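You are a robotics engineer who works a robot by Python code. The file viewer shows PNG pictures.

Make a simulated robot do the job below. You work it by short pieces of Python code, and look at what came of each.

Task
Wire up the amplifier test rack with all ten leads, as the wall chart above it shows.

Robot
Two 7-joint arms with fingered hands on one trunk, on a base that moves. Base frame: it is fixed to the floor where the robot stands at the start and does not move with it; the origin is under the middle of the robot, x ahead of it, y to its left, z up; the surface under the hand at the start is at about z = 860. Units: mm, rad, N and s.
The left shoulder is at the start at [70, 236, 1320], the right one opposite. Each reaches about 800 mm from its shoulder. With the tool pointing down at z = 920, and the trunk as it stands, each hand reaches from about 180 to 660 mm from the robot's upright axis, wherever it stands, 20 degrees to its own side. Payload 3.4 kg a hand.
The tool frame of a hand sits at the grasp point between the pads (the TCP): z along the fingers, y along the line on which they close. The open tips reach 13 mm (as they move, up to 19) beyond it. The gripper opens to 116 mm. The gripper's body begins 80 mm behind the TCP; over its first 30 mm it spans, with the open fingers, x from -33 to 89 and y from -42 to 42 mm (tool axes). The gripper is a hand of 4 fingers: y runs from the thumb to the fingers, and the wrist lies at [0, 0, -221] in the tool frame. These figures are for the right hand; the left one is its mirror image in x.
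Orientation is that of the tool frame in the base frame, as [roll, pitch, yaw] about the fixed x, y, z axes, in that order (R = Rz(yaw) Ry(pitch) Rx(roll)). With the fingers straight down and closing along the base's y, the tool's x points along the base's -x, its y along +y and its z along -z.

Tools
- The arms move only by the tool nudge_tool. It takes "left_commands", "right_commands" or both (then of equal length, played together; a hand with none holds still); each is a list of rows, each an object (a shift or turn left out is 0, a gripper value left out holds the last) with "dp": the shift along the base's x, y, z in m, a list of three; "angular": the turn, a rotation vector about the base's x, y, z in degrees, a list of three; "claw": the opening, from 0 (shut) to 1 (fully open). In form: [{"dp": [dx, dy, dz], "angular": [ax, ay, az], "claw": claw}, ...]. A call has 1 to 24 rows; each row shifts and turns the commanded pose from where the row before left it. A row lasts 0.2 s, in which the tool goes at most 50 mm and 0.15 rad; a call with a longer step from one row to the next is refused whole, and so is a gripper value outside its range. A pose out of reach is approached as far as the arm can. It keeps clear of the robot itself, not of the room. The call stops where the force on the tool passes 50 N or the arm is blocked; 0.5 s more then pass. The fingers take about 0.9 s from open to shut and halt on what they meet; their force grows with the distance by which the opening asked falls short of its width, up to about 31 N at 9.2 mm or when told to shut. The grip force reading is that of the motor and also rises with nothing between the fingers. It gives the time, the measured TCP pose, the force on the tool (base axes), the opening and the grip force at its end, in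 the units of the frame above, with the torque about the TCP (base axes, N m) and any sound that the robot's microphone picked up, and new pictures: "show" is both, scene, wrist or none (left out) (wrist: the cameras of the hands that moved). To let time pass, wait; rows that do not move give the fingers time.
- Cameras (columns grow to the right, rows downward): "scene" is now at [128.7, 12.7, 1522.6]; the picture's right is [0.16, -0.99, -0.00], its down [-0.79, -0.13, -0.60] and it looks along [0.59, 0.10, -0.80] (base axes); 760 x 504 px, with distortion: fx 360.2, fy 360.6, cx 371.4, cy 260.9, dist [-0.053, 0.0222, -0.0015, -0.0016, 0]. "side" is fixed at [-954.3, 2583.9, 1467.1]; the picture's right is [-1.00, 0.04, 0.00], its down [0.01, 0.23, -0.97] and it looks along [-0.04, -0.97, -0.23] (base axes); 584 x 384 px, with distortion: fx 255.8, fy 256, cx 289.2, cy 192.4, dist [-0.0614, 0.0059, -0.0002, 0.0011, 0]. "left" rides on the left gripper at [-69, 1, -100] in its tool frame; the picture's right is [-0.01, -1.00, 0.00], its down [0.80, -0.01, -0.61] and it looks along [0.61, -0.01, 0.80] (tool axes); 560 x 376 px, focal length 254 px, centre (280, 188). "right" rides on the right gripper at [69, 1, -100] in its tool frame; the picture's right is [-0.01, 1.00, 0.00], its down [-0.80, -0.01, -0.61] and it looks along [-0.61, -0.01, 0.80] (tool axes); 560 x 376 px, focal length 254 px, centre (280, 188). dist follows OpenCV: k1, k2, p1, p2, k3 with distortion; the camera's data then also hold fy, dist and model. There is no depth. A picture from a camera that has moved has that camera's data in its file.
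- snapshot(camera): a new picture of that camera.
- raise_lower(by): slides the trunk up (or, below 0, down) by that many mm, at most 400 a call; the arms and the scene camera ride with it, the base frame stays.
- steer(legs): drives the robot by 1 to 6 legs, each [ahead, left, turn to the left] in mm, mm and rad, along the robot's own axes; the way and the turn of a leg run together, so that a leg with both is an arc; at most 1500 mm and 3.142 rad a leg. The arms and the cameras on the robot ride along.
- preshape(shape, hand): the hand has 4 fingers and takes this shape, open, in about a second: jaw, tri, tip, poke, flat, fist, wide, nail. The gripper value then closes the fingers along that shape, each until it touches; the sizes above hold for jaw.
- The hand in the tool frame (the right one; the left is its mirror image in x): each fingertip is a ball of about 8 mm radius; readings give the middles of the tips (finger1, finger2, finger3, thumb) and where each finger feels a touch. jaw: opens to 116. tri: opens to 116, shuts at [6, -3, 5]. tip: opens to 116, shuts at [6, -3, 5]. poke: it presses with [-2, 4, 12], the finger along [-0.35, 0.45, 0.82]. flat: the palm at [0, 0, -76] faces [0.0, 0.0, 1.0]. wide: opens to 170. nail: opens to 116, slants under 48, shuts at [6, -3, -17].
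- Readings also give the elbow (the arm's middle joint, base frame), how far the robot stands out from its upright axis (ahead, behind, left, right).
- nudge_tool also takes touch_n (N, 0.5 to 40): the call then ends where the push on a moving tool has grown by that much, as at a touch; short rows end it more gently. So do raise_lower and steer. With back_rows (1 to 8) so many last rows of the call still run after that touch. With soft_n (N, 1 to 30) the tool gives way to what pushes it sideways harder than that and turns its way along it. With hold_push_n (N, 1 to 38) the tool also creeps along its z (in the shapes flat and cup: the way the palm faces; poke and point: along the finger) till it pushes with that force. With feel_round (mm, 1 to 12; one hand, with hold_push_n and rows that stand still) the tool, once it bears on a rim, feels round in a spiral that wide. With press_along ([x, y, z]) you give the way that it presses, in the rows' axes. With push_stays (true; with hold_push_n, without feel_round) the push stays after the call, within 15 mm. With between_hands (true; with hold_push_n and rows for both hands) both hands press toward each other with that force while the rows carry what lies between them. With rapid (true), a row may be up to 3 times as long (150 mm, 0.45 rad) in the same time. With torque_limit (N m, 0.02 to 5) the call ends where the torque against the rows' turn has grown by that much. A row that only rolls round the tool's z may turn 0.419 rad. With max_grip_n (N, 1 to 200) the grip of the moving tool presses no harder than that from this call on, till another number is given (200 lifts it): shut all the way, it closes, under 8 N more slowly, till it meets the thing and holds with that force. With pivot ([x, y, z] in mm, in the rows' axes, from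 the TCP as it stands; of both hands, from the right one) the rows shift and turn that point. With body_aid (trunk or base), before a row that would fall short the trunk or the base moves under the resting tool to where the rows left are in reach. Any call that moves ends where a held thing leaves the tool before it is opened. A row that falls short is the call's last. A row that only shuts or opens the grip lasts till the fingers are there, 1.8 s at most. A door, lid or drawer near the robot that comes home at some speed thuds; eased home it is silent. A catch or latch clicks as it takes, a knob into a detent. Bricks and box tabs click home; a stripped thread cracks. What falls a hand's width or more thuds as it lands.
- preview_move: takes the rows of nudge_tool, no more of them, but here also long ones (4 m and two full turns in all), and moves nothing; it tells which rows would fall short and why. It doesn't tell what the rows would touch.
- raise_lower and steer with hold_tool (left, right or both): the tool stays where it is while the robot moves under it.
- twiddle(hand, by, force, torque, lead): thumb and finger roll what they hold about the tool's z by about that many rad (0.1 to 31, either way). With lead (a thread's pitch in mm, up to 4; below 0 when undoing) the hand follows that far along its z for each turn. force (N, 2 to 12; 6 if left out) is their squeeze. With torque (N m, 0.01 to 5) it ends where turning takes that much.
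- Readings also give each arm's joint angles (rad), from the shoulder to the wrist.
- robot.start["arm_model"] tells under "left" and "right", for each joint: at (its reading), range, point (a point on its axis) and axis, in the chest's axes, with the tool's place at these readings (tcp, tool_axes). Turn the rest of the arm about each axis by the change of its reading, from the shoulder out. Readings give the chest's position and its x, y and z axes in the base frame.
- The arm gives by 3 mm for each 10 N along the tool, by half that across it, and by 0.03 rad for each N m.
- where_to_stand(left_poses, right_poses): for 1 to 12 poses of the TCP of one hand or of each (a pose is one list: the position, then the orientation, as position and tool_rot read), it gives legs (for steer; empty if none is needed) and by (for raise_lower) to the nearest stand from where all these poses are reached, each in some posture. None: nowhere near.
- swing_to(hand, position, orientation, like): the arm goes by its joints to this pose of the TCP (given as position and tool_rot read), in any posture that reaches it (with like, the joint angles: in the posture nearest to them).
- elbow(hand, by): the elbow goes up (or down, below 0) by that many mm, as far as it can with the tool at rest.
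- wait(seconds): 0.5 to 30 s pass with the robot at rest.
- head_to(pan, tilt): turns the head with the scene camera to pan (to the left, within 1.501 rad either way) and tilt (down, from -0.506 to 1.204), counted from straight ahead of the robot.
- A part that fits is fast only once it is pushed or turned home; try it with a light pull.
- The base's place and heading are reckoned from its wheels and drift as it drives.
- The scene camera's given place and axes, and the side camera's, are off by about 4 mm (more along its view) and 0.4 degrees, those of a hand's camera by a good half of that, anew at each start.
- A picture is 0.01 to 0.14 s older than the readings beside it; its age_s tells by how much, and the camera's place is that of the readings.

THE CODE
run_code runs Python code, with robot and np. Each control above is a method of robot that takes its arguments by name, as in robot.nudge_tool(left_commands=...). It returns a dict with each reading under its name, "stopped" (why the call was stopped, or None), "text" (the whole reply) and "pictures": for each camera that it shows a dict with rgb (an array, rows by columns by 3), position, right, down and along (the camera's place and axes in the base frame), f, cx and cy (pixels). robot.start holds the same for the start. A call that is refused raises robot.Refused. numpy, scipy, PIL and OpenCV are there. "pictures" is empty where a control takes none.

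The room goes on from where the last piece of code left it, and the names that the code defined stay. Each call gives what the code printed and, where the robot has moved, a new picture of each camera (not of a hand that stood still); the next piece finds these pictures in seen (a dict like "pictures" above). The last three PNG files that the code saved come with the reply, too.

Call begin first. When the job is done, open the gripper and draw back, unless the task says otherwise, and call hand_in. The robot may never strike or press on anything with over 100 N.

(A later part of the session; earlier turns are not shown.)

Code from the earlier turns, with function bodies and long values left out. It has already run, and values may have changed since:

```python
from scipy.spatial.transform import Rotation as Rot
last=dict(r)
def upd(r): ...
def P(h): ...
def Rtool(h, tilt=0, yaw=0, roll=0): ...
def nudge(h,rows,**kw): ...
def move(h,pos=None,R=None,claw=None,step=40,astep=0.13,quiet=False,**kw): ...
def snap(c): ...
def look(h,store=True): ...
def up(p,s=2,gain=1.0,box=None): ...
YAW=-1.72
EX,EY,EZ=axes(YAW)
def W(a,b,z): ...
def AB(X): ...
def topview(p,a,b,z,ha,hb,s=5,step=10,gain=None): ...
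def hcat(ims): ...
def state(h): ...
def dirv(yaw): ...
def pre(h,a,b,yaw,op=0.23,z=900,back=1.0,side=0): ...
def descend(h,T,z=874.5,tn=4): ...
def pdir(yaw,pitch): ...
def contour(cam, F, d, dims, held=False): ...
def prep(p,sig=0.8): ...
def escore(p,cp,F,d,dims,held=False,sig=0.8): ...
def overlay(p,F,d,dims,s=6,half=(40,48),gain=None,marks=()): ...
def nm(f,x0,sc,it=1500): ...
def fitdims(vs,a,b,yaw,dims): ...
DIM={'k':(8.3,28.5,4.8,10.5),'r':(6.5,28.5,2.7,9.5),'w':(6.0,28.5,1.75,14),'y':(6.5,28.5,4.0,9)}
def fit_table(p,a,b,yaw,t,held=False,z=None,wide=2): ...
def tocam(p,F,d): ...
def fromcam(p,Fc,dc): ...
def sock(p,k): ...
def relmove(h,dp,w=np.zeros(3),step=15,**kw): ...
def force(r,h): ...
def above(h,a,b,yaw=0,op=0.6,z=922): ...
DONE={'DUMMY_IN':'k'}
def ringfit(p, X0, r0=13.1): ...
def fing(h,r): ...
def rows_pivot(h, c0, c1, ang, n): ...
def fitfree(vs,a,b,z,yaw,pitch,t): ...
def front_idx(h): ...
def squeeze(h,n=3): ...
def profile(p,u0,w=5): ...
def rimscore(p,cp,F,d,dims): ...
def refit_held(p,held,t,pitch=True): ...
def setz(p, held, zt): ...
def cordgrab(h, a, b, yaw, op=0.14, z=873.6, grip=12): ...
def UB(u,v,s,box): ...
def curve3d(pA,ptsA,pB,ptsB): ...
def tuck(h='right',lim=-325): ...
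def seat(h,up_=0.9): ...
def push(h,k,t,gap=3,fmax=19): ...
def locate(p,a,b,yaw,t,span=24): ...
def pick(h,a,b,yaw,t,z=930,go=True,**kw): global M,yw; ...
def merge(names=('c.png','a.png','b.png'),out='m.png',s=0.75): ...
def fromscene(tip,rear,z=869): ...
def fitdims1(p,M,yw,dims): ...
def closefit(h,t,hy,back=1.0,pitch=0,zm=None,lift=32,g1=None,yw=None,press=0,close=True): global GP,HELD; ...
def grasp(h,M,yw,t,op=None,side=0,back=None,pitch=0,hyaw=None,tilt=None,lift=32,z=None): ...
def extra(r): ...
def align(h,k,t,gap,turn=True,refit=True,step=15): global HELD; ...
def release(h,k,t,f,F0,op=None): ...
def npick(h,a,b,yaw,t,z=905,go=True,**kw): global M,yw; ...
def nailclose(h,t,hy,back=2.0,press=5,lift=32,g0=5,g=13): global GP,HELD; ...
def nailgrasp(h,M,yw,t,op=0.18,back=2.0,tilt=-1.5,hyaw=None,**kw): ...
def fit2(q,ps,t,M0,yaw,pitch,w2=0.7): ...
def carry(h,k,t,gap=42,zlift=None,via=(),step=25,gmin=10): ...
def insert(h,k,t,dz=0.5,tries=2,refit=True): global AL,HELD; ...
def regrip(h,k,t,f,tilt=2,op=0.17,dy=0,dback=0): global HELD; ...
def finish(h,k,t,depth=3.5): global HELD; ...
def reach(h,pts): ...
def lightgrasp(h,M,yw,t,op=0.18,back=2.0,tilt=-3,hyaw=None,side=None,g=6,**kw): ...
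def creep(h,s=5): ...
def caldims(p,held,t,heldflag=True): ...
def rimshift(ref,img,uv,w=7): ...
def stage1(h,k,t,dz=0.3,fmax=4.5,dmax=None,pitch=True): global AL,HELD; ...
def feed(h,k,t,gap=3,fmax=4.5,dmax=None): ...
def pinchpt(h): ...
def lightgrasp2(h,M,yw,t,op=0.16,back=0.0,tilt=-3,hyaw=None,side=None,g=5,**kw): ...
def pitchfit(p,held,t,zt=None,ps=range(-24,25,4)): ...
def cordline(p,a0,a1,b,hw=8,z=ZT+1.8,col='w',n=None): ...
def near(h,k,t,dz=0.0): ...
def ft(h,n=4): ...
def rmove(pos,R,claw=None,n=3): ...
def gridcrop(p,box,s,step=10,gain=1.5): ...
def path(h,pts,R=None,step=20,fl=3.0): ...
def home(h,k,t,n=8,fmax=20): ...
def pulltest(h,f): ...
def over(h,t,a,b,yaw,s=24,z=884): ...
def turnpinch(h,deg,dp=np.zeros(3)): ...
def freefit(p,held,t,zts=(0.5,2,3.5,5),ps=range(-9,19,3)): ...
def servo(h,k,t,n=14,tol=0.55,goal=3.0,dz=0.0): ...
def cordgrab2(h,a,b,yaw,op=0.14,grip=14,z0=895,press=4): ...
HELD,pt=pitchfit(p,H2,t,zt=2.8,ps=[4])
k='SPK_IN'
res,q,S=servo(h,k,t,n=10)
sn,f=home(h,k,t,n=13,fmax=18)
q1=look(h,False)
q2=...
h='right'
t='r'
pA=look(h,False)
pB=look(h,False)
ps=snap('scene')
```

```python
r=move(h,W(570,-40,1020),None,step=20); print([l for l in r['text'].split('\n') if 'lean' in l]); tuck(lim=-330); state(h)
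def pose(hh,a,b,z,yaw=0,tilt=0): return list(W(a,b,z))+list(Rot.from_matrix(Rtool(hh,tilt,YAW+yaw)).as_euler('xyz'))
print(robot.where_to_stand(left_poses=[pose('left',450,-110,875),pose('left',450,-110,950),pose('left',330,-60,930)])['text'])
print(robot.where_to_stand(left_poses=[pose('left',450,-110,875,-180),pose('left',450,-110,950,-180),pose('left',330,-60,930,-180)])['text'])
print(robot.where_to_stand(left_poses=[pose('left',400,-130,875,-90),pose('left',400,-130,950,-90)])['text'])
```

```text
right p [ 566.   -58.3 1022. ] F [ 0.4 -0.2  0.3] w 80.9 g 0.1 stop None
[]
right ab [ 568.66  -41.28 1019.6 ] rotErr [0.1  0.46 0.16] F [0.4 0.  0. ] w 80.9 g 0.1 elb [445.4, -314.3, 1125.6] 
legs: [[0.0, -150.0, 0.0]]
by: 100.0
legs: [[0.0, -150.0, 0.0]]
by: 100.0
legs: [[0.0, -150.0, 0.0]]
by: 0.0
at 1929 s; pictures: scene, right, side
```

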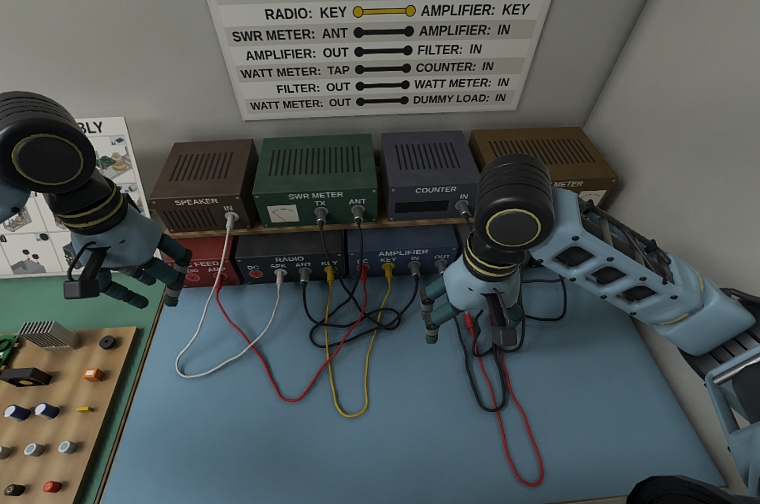

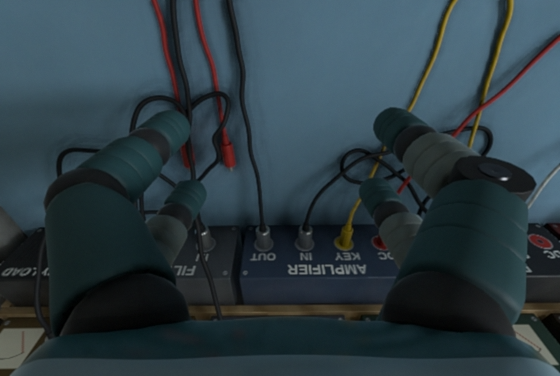

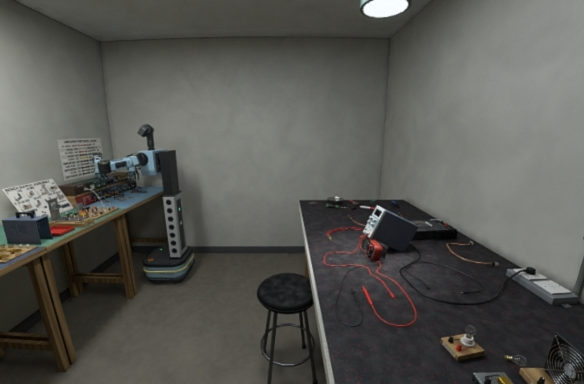

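```python
PREF=look('left',False); PSREF=snap('scene'); BASE0=list(last['robot x, y, heading']); print(BASE0)
r=upd(robot.steer(legs=[[-300,0,0]])); extra(r); print(r['stopped'],last['robot x, y, heading']); state('right'); state('left')
rmove(W(440,-110,960),Rtool(h,0,YAW),claw=0.7); pB=look(h,False)
topview(pB,460,-120,863.3,90,80,5).save('a.png')
```

```text
[212.7, 106.1, 0.002]
None [-88.5, 109.4, -0.014]
right ab [ 270.43  -51.26 1018.8 ] rotErr [ 0.05  0.51 -0.41] F [-0.2 -0.4  1.2] w 80.9 g 0.0 elb [138.9, -310.2, 1124.4] 
left ab [ 327.16  359.59 1067.2 ] rotErr [ 0.05  0.4  -0.55] F [ 0.2 -0.3 -0.2] w 23.1 g 0.1 elb [135.4, 572.9, 1226.9] 
right ab [ 435.38 -108.33  961.8 ] rotErr [-0.15 -0.05  0.22] F [-0.1 -0.2 -0.8] w 80.9 g 0.0 elb [176.1, -293.2, 1154.3]
at 1934 s; pictures: scene, right, left, side, a.png
```

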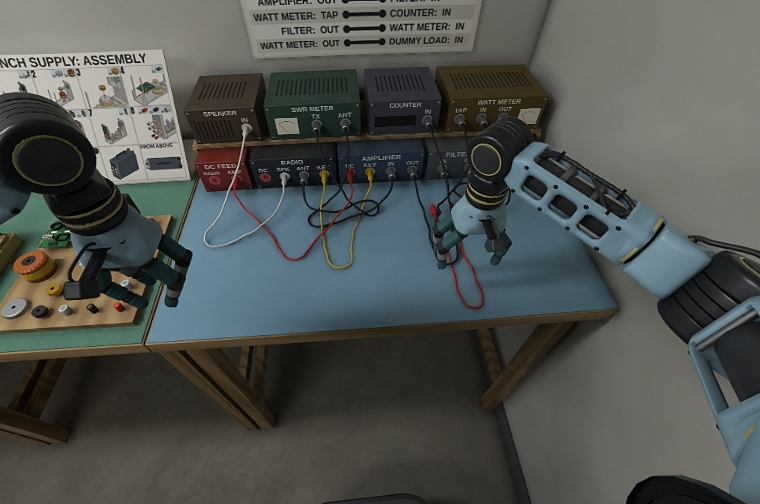

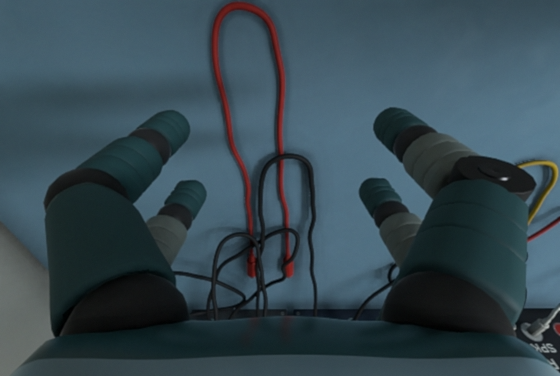

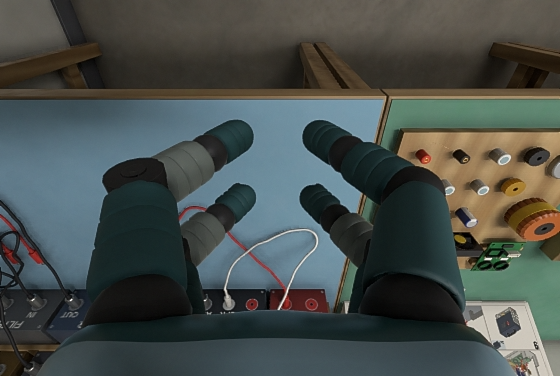

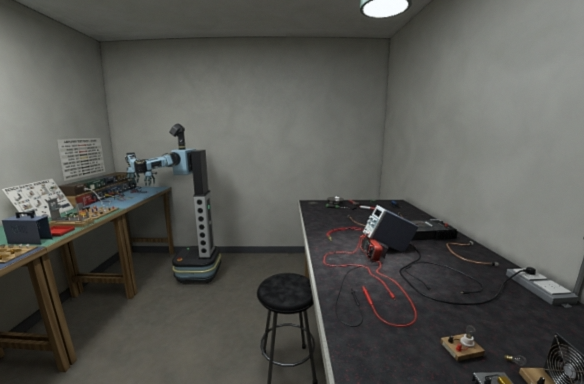

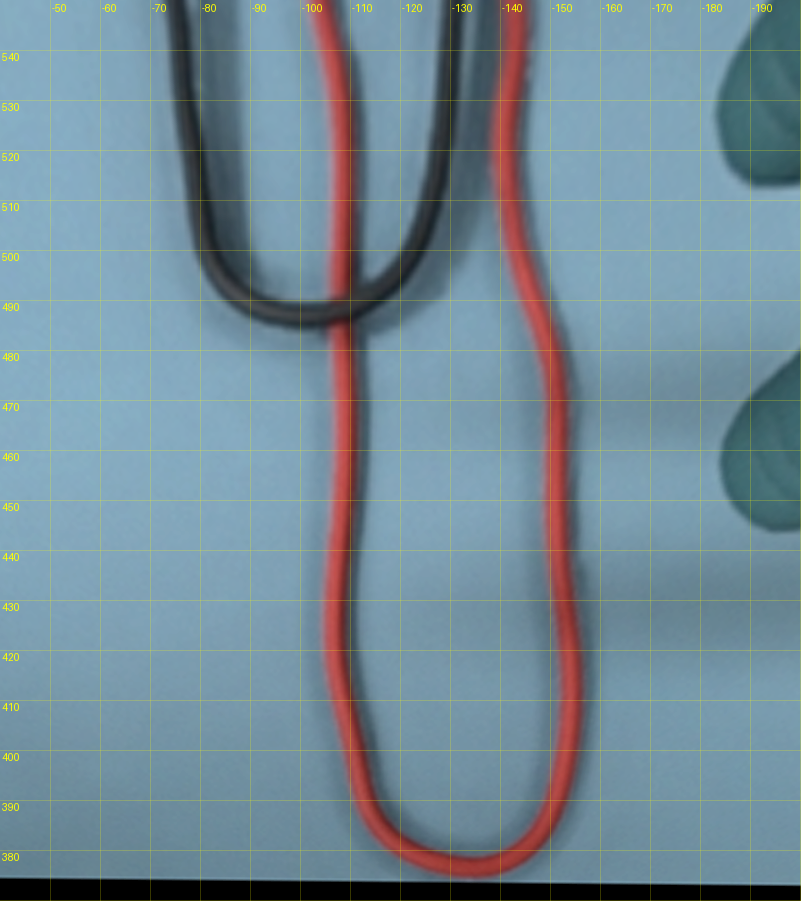

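```python
g1,g2=cordgrab2(h,428,-108,0,op=0.14,grip=16)
relmove(h,14*EZ,step=5); g3=look(h,False); upd(robot.wait(seconds=4)); g4=look(h,False); print(np.array(last[h+'_fingertips']),last[h+'_grip_force'])
hcat([up(g,2.5,1.7,(200,70,360,330)) for g in(g1,g2,g3,g4)]).save('a.png'); state(h)
```

```text
right ab [ 427.29 -108.87  877.  ] rotErr [ 0.09 -0.23  0.28] F [-1.3  0.  -0.6] w 15.1 g 0.0 elb [167.1, -289.4, 1127.2] 
  touch None tips [[19.9, 5.0, 4.1], [-18.8, 3.7, 3.4], [-18.9, -6.2, 4.5], [18.8, -5.9, 3.9]] g 16.3 w 0.2
right ab [ 428.69 -108.83  873.5 ] rotErr [ 0.19 -0.52  0.22] F [ 2.  -0.3  1.8] w 0.2 g 16.0 elb [166.6, -283.7, 1126.3] 
[[ 19.9   5.    4.1]
 [-18.8   4.7   3. ]
 [-18.9  -6.2   4.5]
 [ 18.7  -4.5   4.9]] 15.6
right ab [ 426.98 -108.38  887.8 ] rotErr [ 0.26 -0.24  0.28] F [0.8 0.6 0. ] w 0.2 g 15.6 elb [167.7, -292.1, 1128.8]
at 1951 s; pictures: scene, right, side, a.png
```

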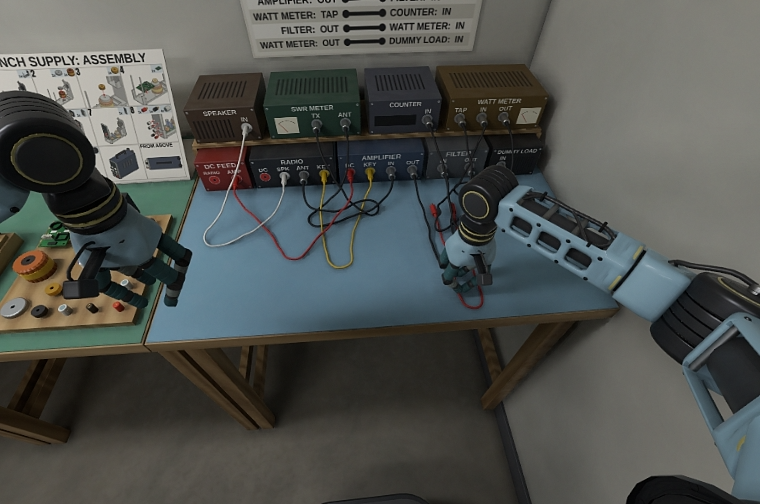

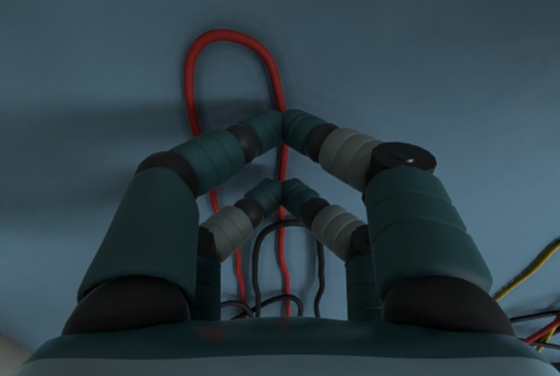

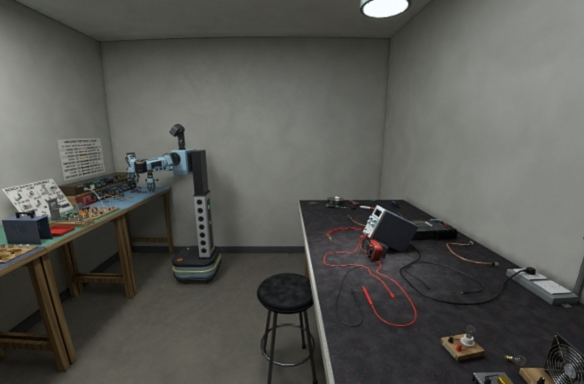

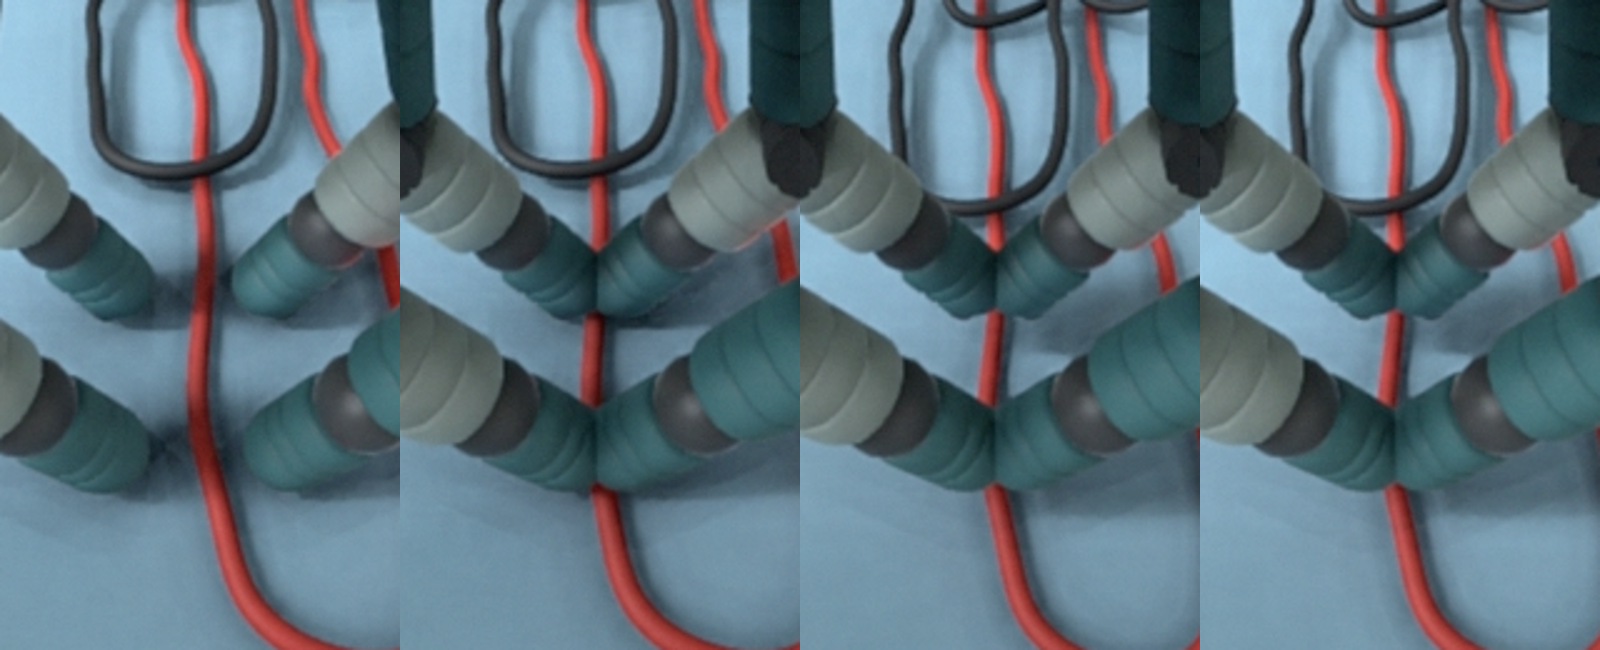

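```python
ims=[]
def sc_crop(box=(400,150,540,350),s=3):
    return gridcrop(snap('scene'),box,s,20,1.4)
for i in range(4):
    r=relmove(h,-28*EX+1.0*EY,step=7); r=nudge(h,[{},{}]); Fm=force(r,h); print(np.round(AB(P(h))),np.round(Fm,1),last['right_elbow'])
    ims.append(sc_crop())
    if np.linalg.norm(Fm)>2.2: break
hcat(ims).save('a.png')
```

```text
[ 402. -107.  886.] [0.1 0.  0.4] [153.4, -307.8, 1130.7]
[ 372. -106.  887.] [ 0.2 -0.1  0.3] [136.0, -321.4, 1131.2]
[ 346. -104.  887.] [-0.2 -0.1 -0.1] [123.6, -329.3, 1129.2]
[ 316. -105.  886.] [-0.  -0.3 -0. ] [107.7, -339.8, 1132.0]
at 1959 s; pictures: scene, right, side, a.png
```

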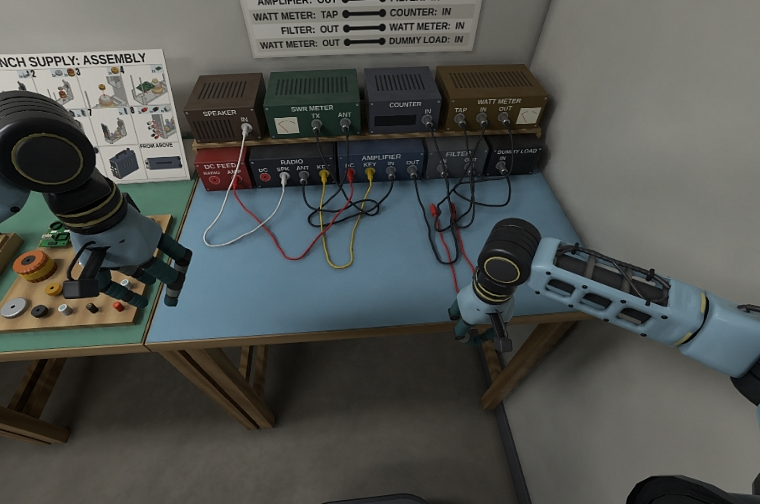

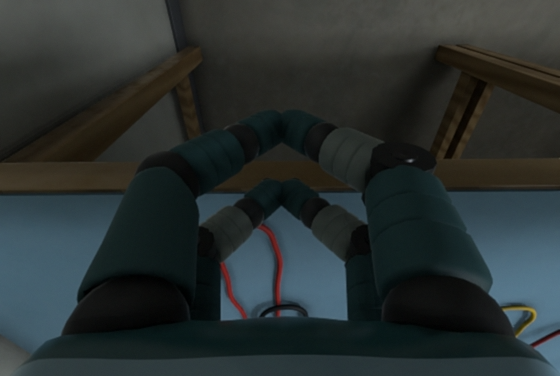

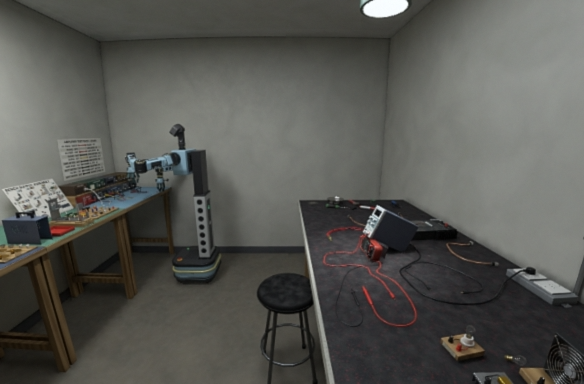

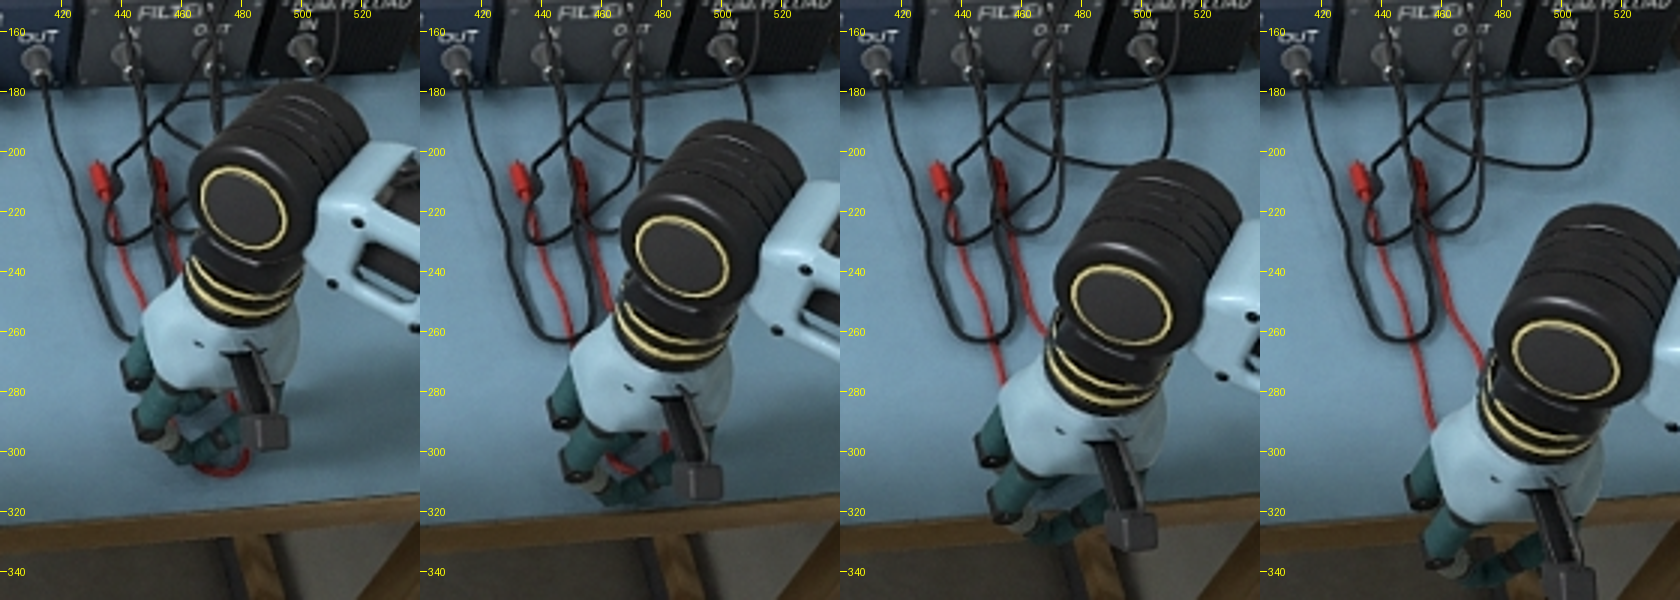

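```python
relmove(h,14*EZ)
g1,g2=cordgrab2(h,428,-108,0,op=0.14,grip=200,z0=898,press=10)
relmove(h,9*EZ,step=4); g3=look(h,False); relmove(h,-12*EX,step=4); g4=look(h,False); print(np.array(last[h+'_fingertips']),last[h+'_grip_force'])
hcat([up(g,2.5,1.7,(200,70,400,360)) for g in(g2,g3,g4)]).save('a.png'); state(h)
```

```text
right ab [ 427.97 -108.35  874.1 ] rotErr [-0.1  -0.28  0.22] F [0.2 0.  0.3] w 15.8 g 0.1 elb [166.6, -288.5, 1123.8] 
  touch [None, [-17.4, 5.8, 12.4], None, None] tips [[19.0, 10.1, 5.5], [-19.5, 7.1, 7.4], [-18.5, -6.3, 6.3], [18.7, -2.8, 6.1]] g 0.1 w 0.0
right ab [ 427.82 -106.35  876.  ] rotErr [ 0.26 -0.18  0.34] F [-1.1  2.3 11.4] w 0.0 g 30.6 elb [166.5, -283.1, 1123.4] 
[[ 19.6   6.4   5.9]
 [-18.8   5.4   5.8]
 [-19.2  -5.    4.9]
 [ 18.9  -2.7   3.8]] 30.8
right ab [ 415.86 -108.11  879.5 ] rotErr [-0.39 -0.33  0.16] F [-0.2  0.  -0.4] w 0.0 g 30.8 elb [158.2, -295.6, 1124.8]
at 1975 s; pictures: scene, right, side, a.png
```

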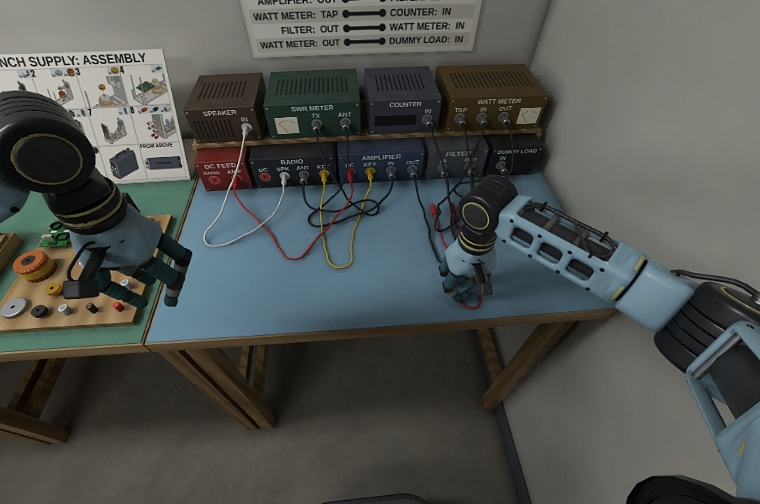

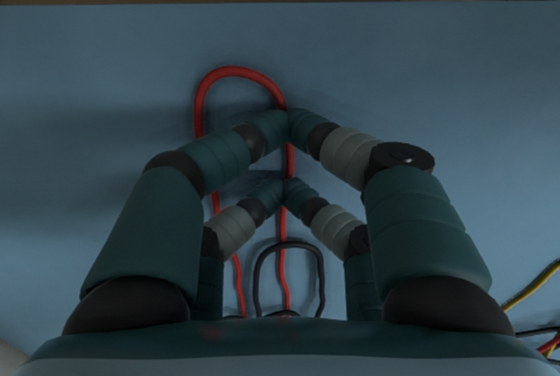

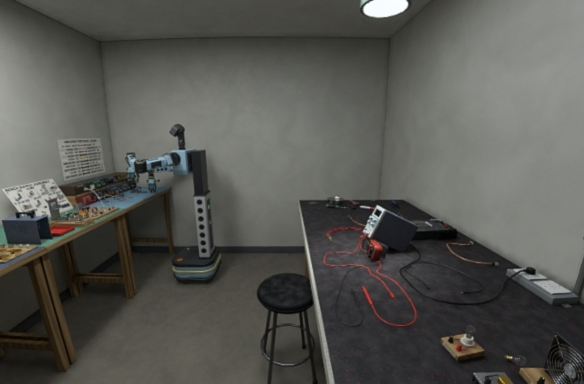

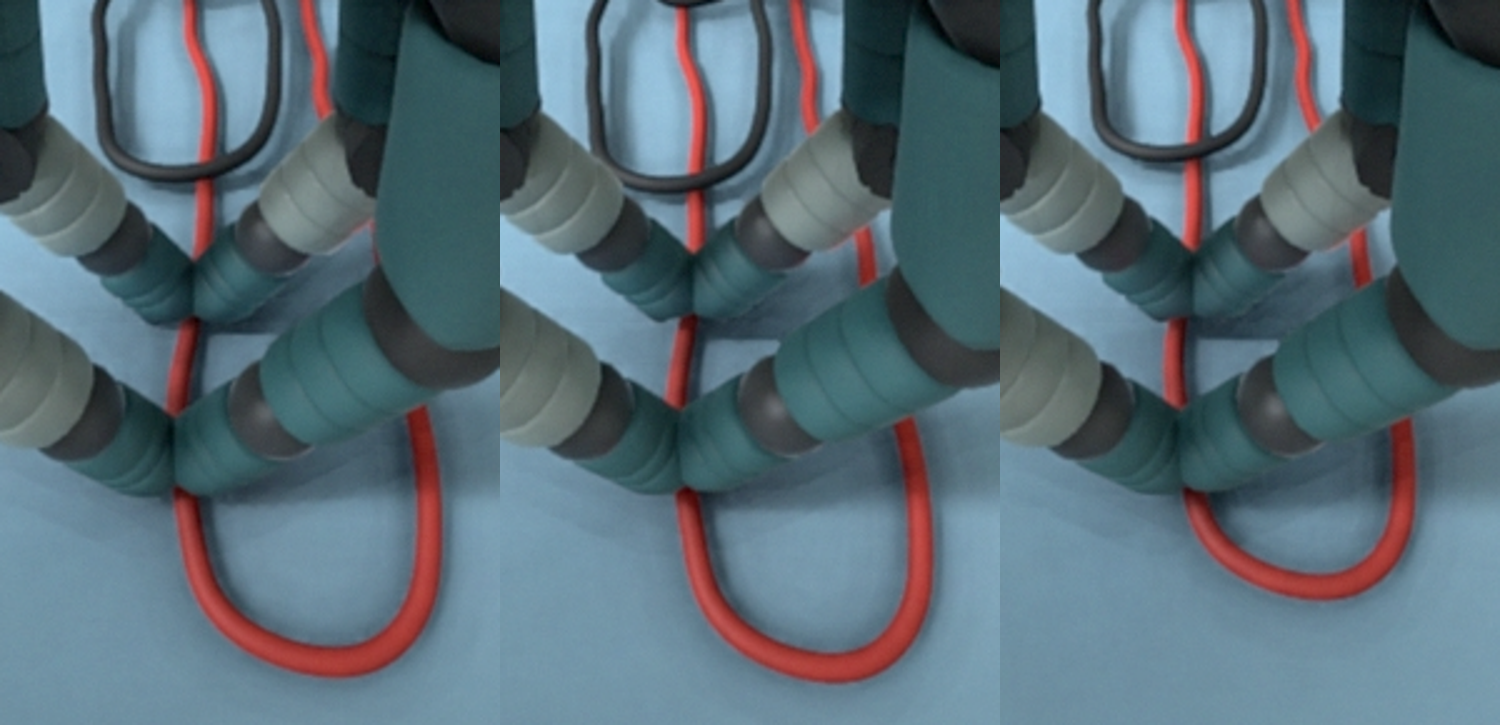

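```python
nudge(h,[{'claw':0.17},{}]); relmove(h,20*EZ)
def pinchgo(h,a,b,z,tilt,yaw=0,**kw):
    R=Rtool(h,tilt,YAW+yaw);fx=np.array([-19. if h=='right' else 19.,0,4.5]); return move(h,W(a,b,z)-R@fx,R,quiet=True,**kw)
pinchgo(h,398,-111,895,-20); tuck(lim=-345); q=look(h,False); print(AB(pinchpt(h))); state(h)
topview(q,375,-125,861.5,60,70,6).save('a.png')
```

```text
[ 399.61 -110.75  896.23]
right ab [ 383.33 -110.86  907.  ] rotErr [ 0.98 20.15  0.2 ] F [0. 0. 0.] w 19.8 g 0.0 elb [183.6, -269.8, 1134.1]
at 1981 s; pictures: scene, right, side, a.png
```

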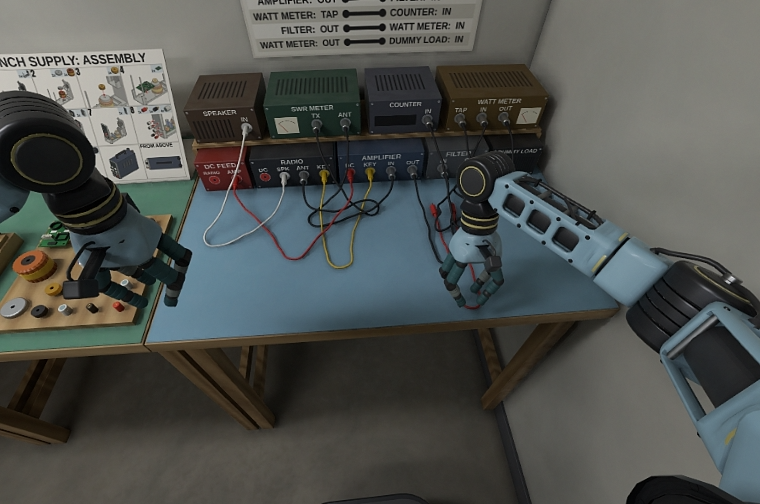

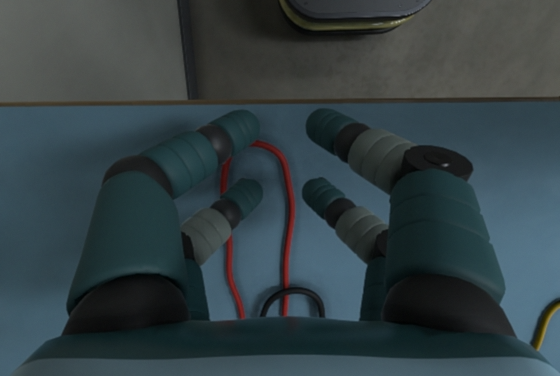

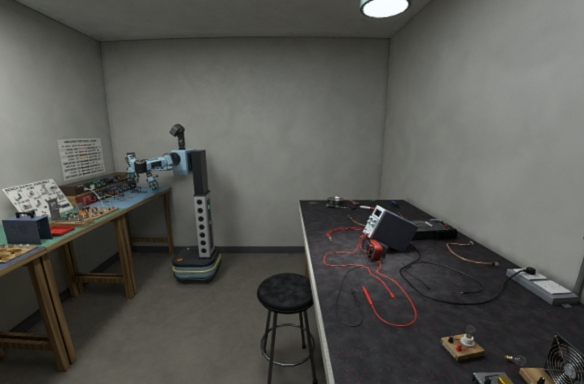

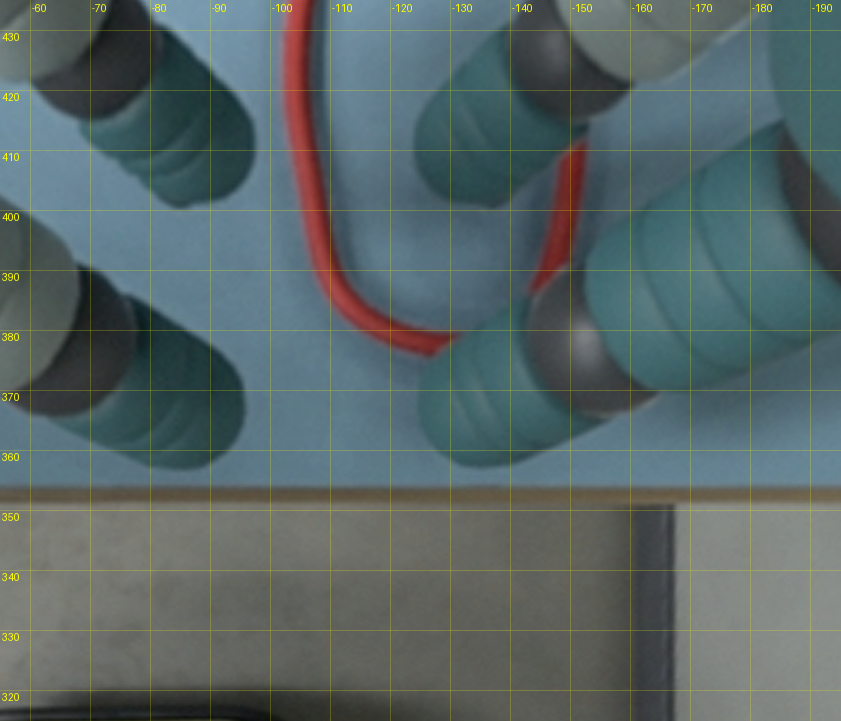

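```python
pinchgo(h,398,-109,873,-20,step=8)
r=nudge(h,[{'dp':[0,0,-0.001]}]*10,touch_n=2.0); print(AB(pinchpt(h)),r.get(h+'_touch')); g0=look(h,False)
r=nudge(h,[{'dp':(-EX*0.003).tolist()}]*14,hold_push_n=2.5,press_along=[0,0,-1]); print(AB(pinchpt(h)),force(r,h),r['stopped']); g1=look(h,False)
hcat([up(g,2.5,1.7,(180,20,380,300)) for g in(g0,g1)]).save('a.png')
```

```text
[ 397.73 -109.01  869.34] [None, [-22.7, 18.2, 14.5], [-22.9, -19.9, 13.6], None]
[ 354.91 -108.39  869.87] [1.9  0.06 1.5 ] None
at 1988 s; pictures: scene, right, side, a.png
```

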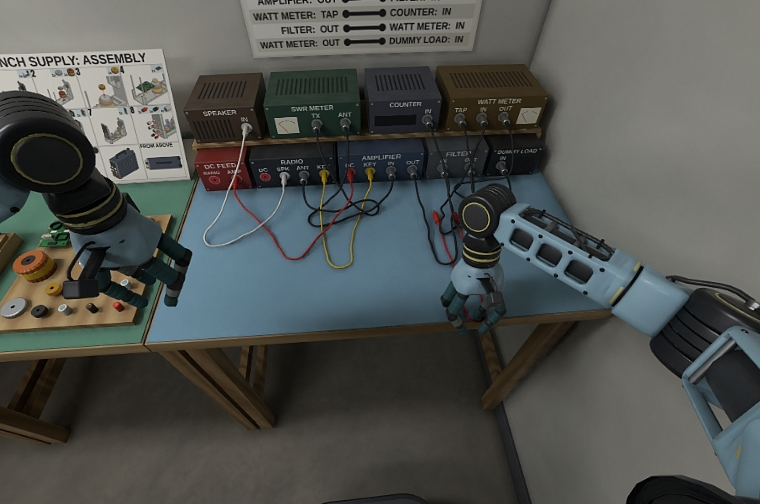

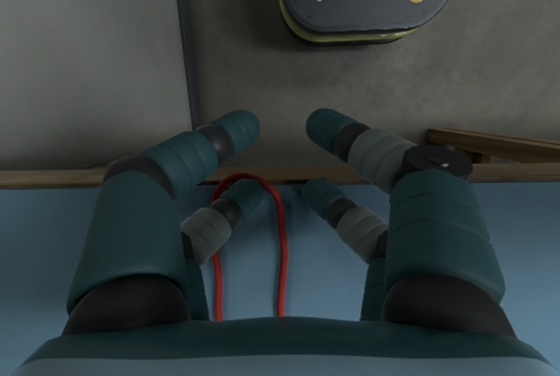

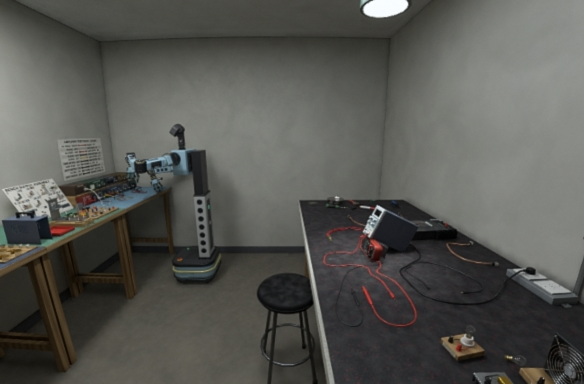

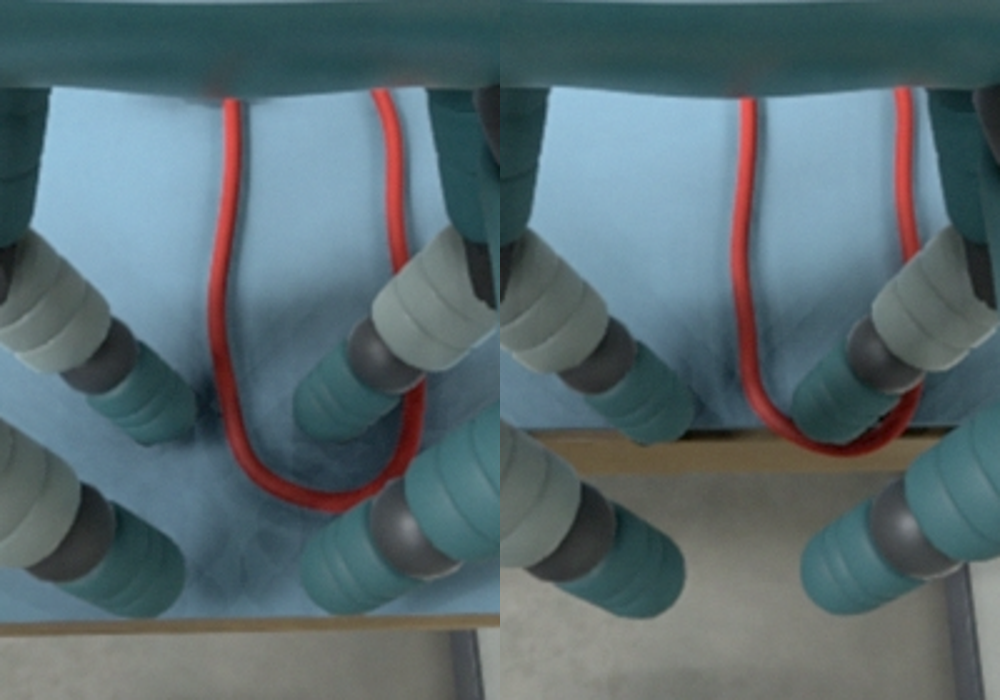

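```python
ims=[]
for (a,z) in((348,868.5),(343.5,864.5),(340,859),(334,852)):
    r=pinchgo(h,a,-109,z,-20,step=3,touch_n=4); r=nudge(h,[{},{}]); print(np.round(AB(pinchpt(h)),1),np.round(force(r,h),1),r['stopped'])
    ims.append(up(look(h,False),2.2,1.8,(190,60,370,280)))
hcat(ims).save('a.png')
```

```text
[ 348.1 -111.1  869.1] [0.8 0.4 0.2] None
[ 343.  -109.2  865.4] [ 1.  -0.7  1.2] None
[ 339.9 -109.1  858.4] [ 0.8 -0.3  1.6] None
[ 333.2 -108.1  850.4] [ 1.2 -0.3  1.3] None
at 1997 s; pictures: scene, right, side, a.png
```

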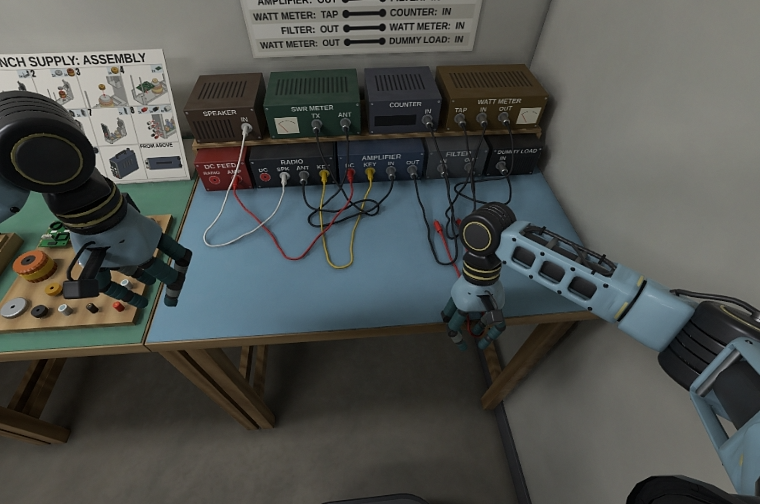

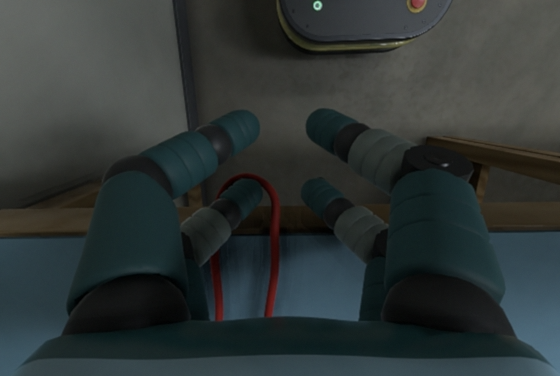

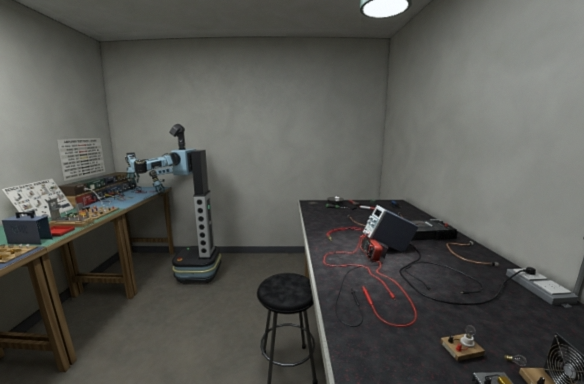

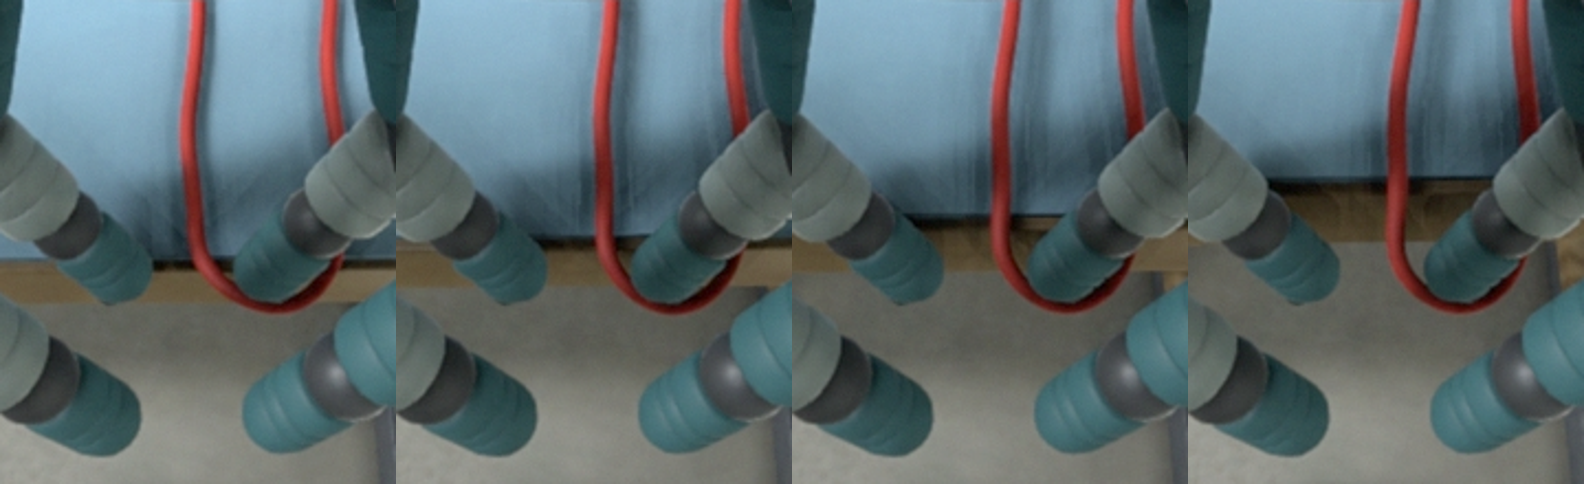

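```python
r=pinchgo(h,330,-109,851,-20,step=3,touch_n=4)
r=pinchgo(h,333.5,-109,846.5,-20,step=2,touch_n=3); r=nudge(h,[{},{}]); print(np.round(AB(pinchpt(h)),1),np.round(force(r,h),1)); g0=look(h,False)
r=nudge(h,[{'claw':0},{},{}],max_grip_n=200); g1=look(h,False); squeeze(h,3); print(force(r,h))
hcat([up(g,4,1.8,(200,130,350,260)) for g in(g0,g1)]).save('a.png')
```

```text
[ 332.3 -109.8  847. ] [0.8 0.1 2.8]
  front gap 10.2 mid -2.3 z 6.0 | rear gap 8.4 | contacts None 0
[ 0.77 -0.45  1.46]
at 2007 s; pictures: scene, right, side, a.png
```

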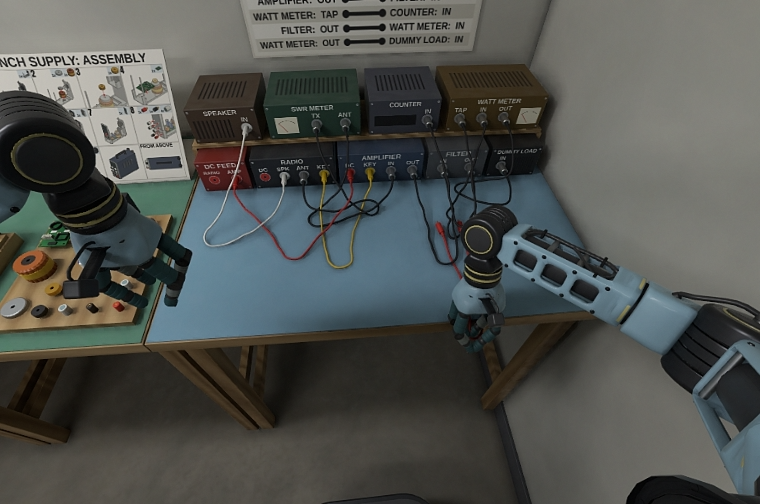

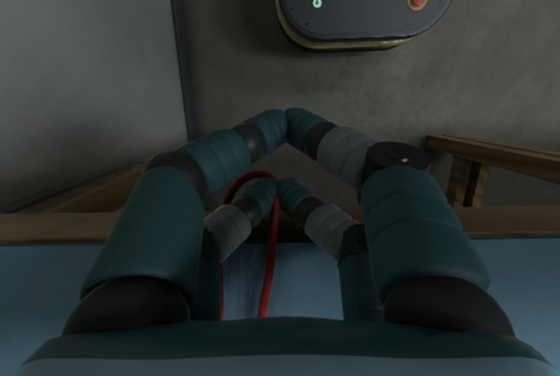

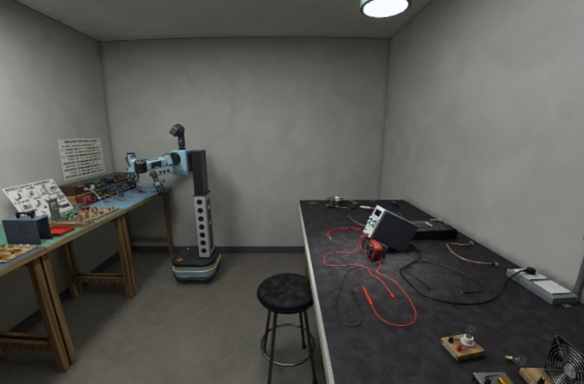

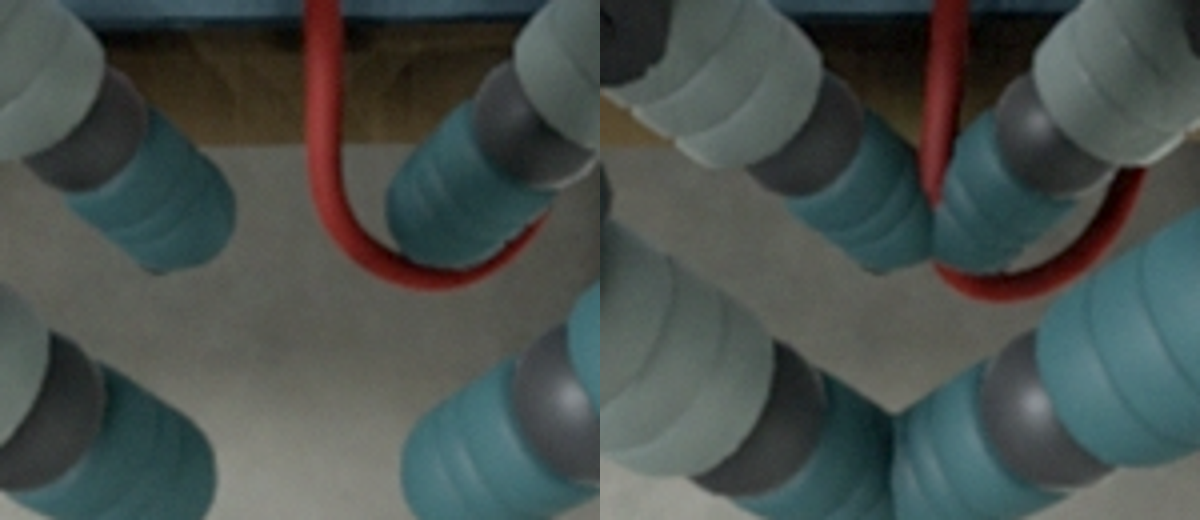

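```python
ims=[];ims2=[]
for (a,z) in((322,856),(310,880),(285,885)):
    r=pinchgo(h,a,-109,z,-20,step=6); r=nudge(h,[{},{}]); Fm=force(r,h); print(np.round(AB(pinchpt(h)),1),np.round(Fm,1),last['right_elbow'])
    ims.append(up(look(h,False),2.5,1.8,(200,110,360,320))); ims2.append(sc_crop())
    if np.linalg.norm(Fm)>2.8: break
hcat(ims).save('a.png'); hcat(ims2).save('b.png')
```

```text
[ 320.7 -107.4  853.8] [ 0.5 -0.1  0.1] [138.5, -304.9, 1106.8]
[ 309.7 -109.4  880.2] [ 0.2 -0.2  0.2] [130.5, -318.3, 1120.3]
[ 286.  -109.3  886.1] [ 0.4  0.  -0.2] [116.7, -329.8, 1120.4]
at 2024 s; pictures: scene, right, side, a.png, b.png
```

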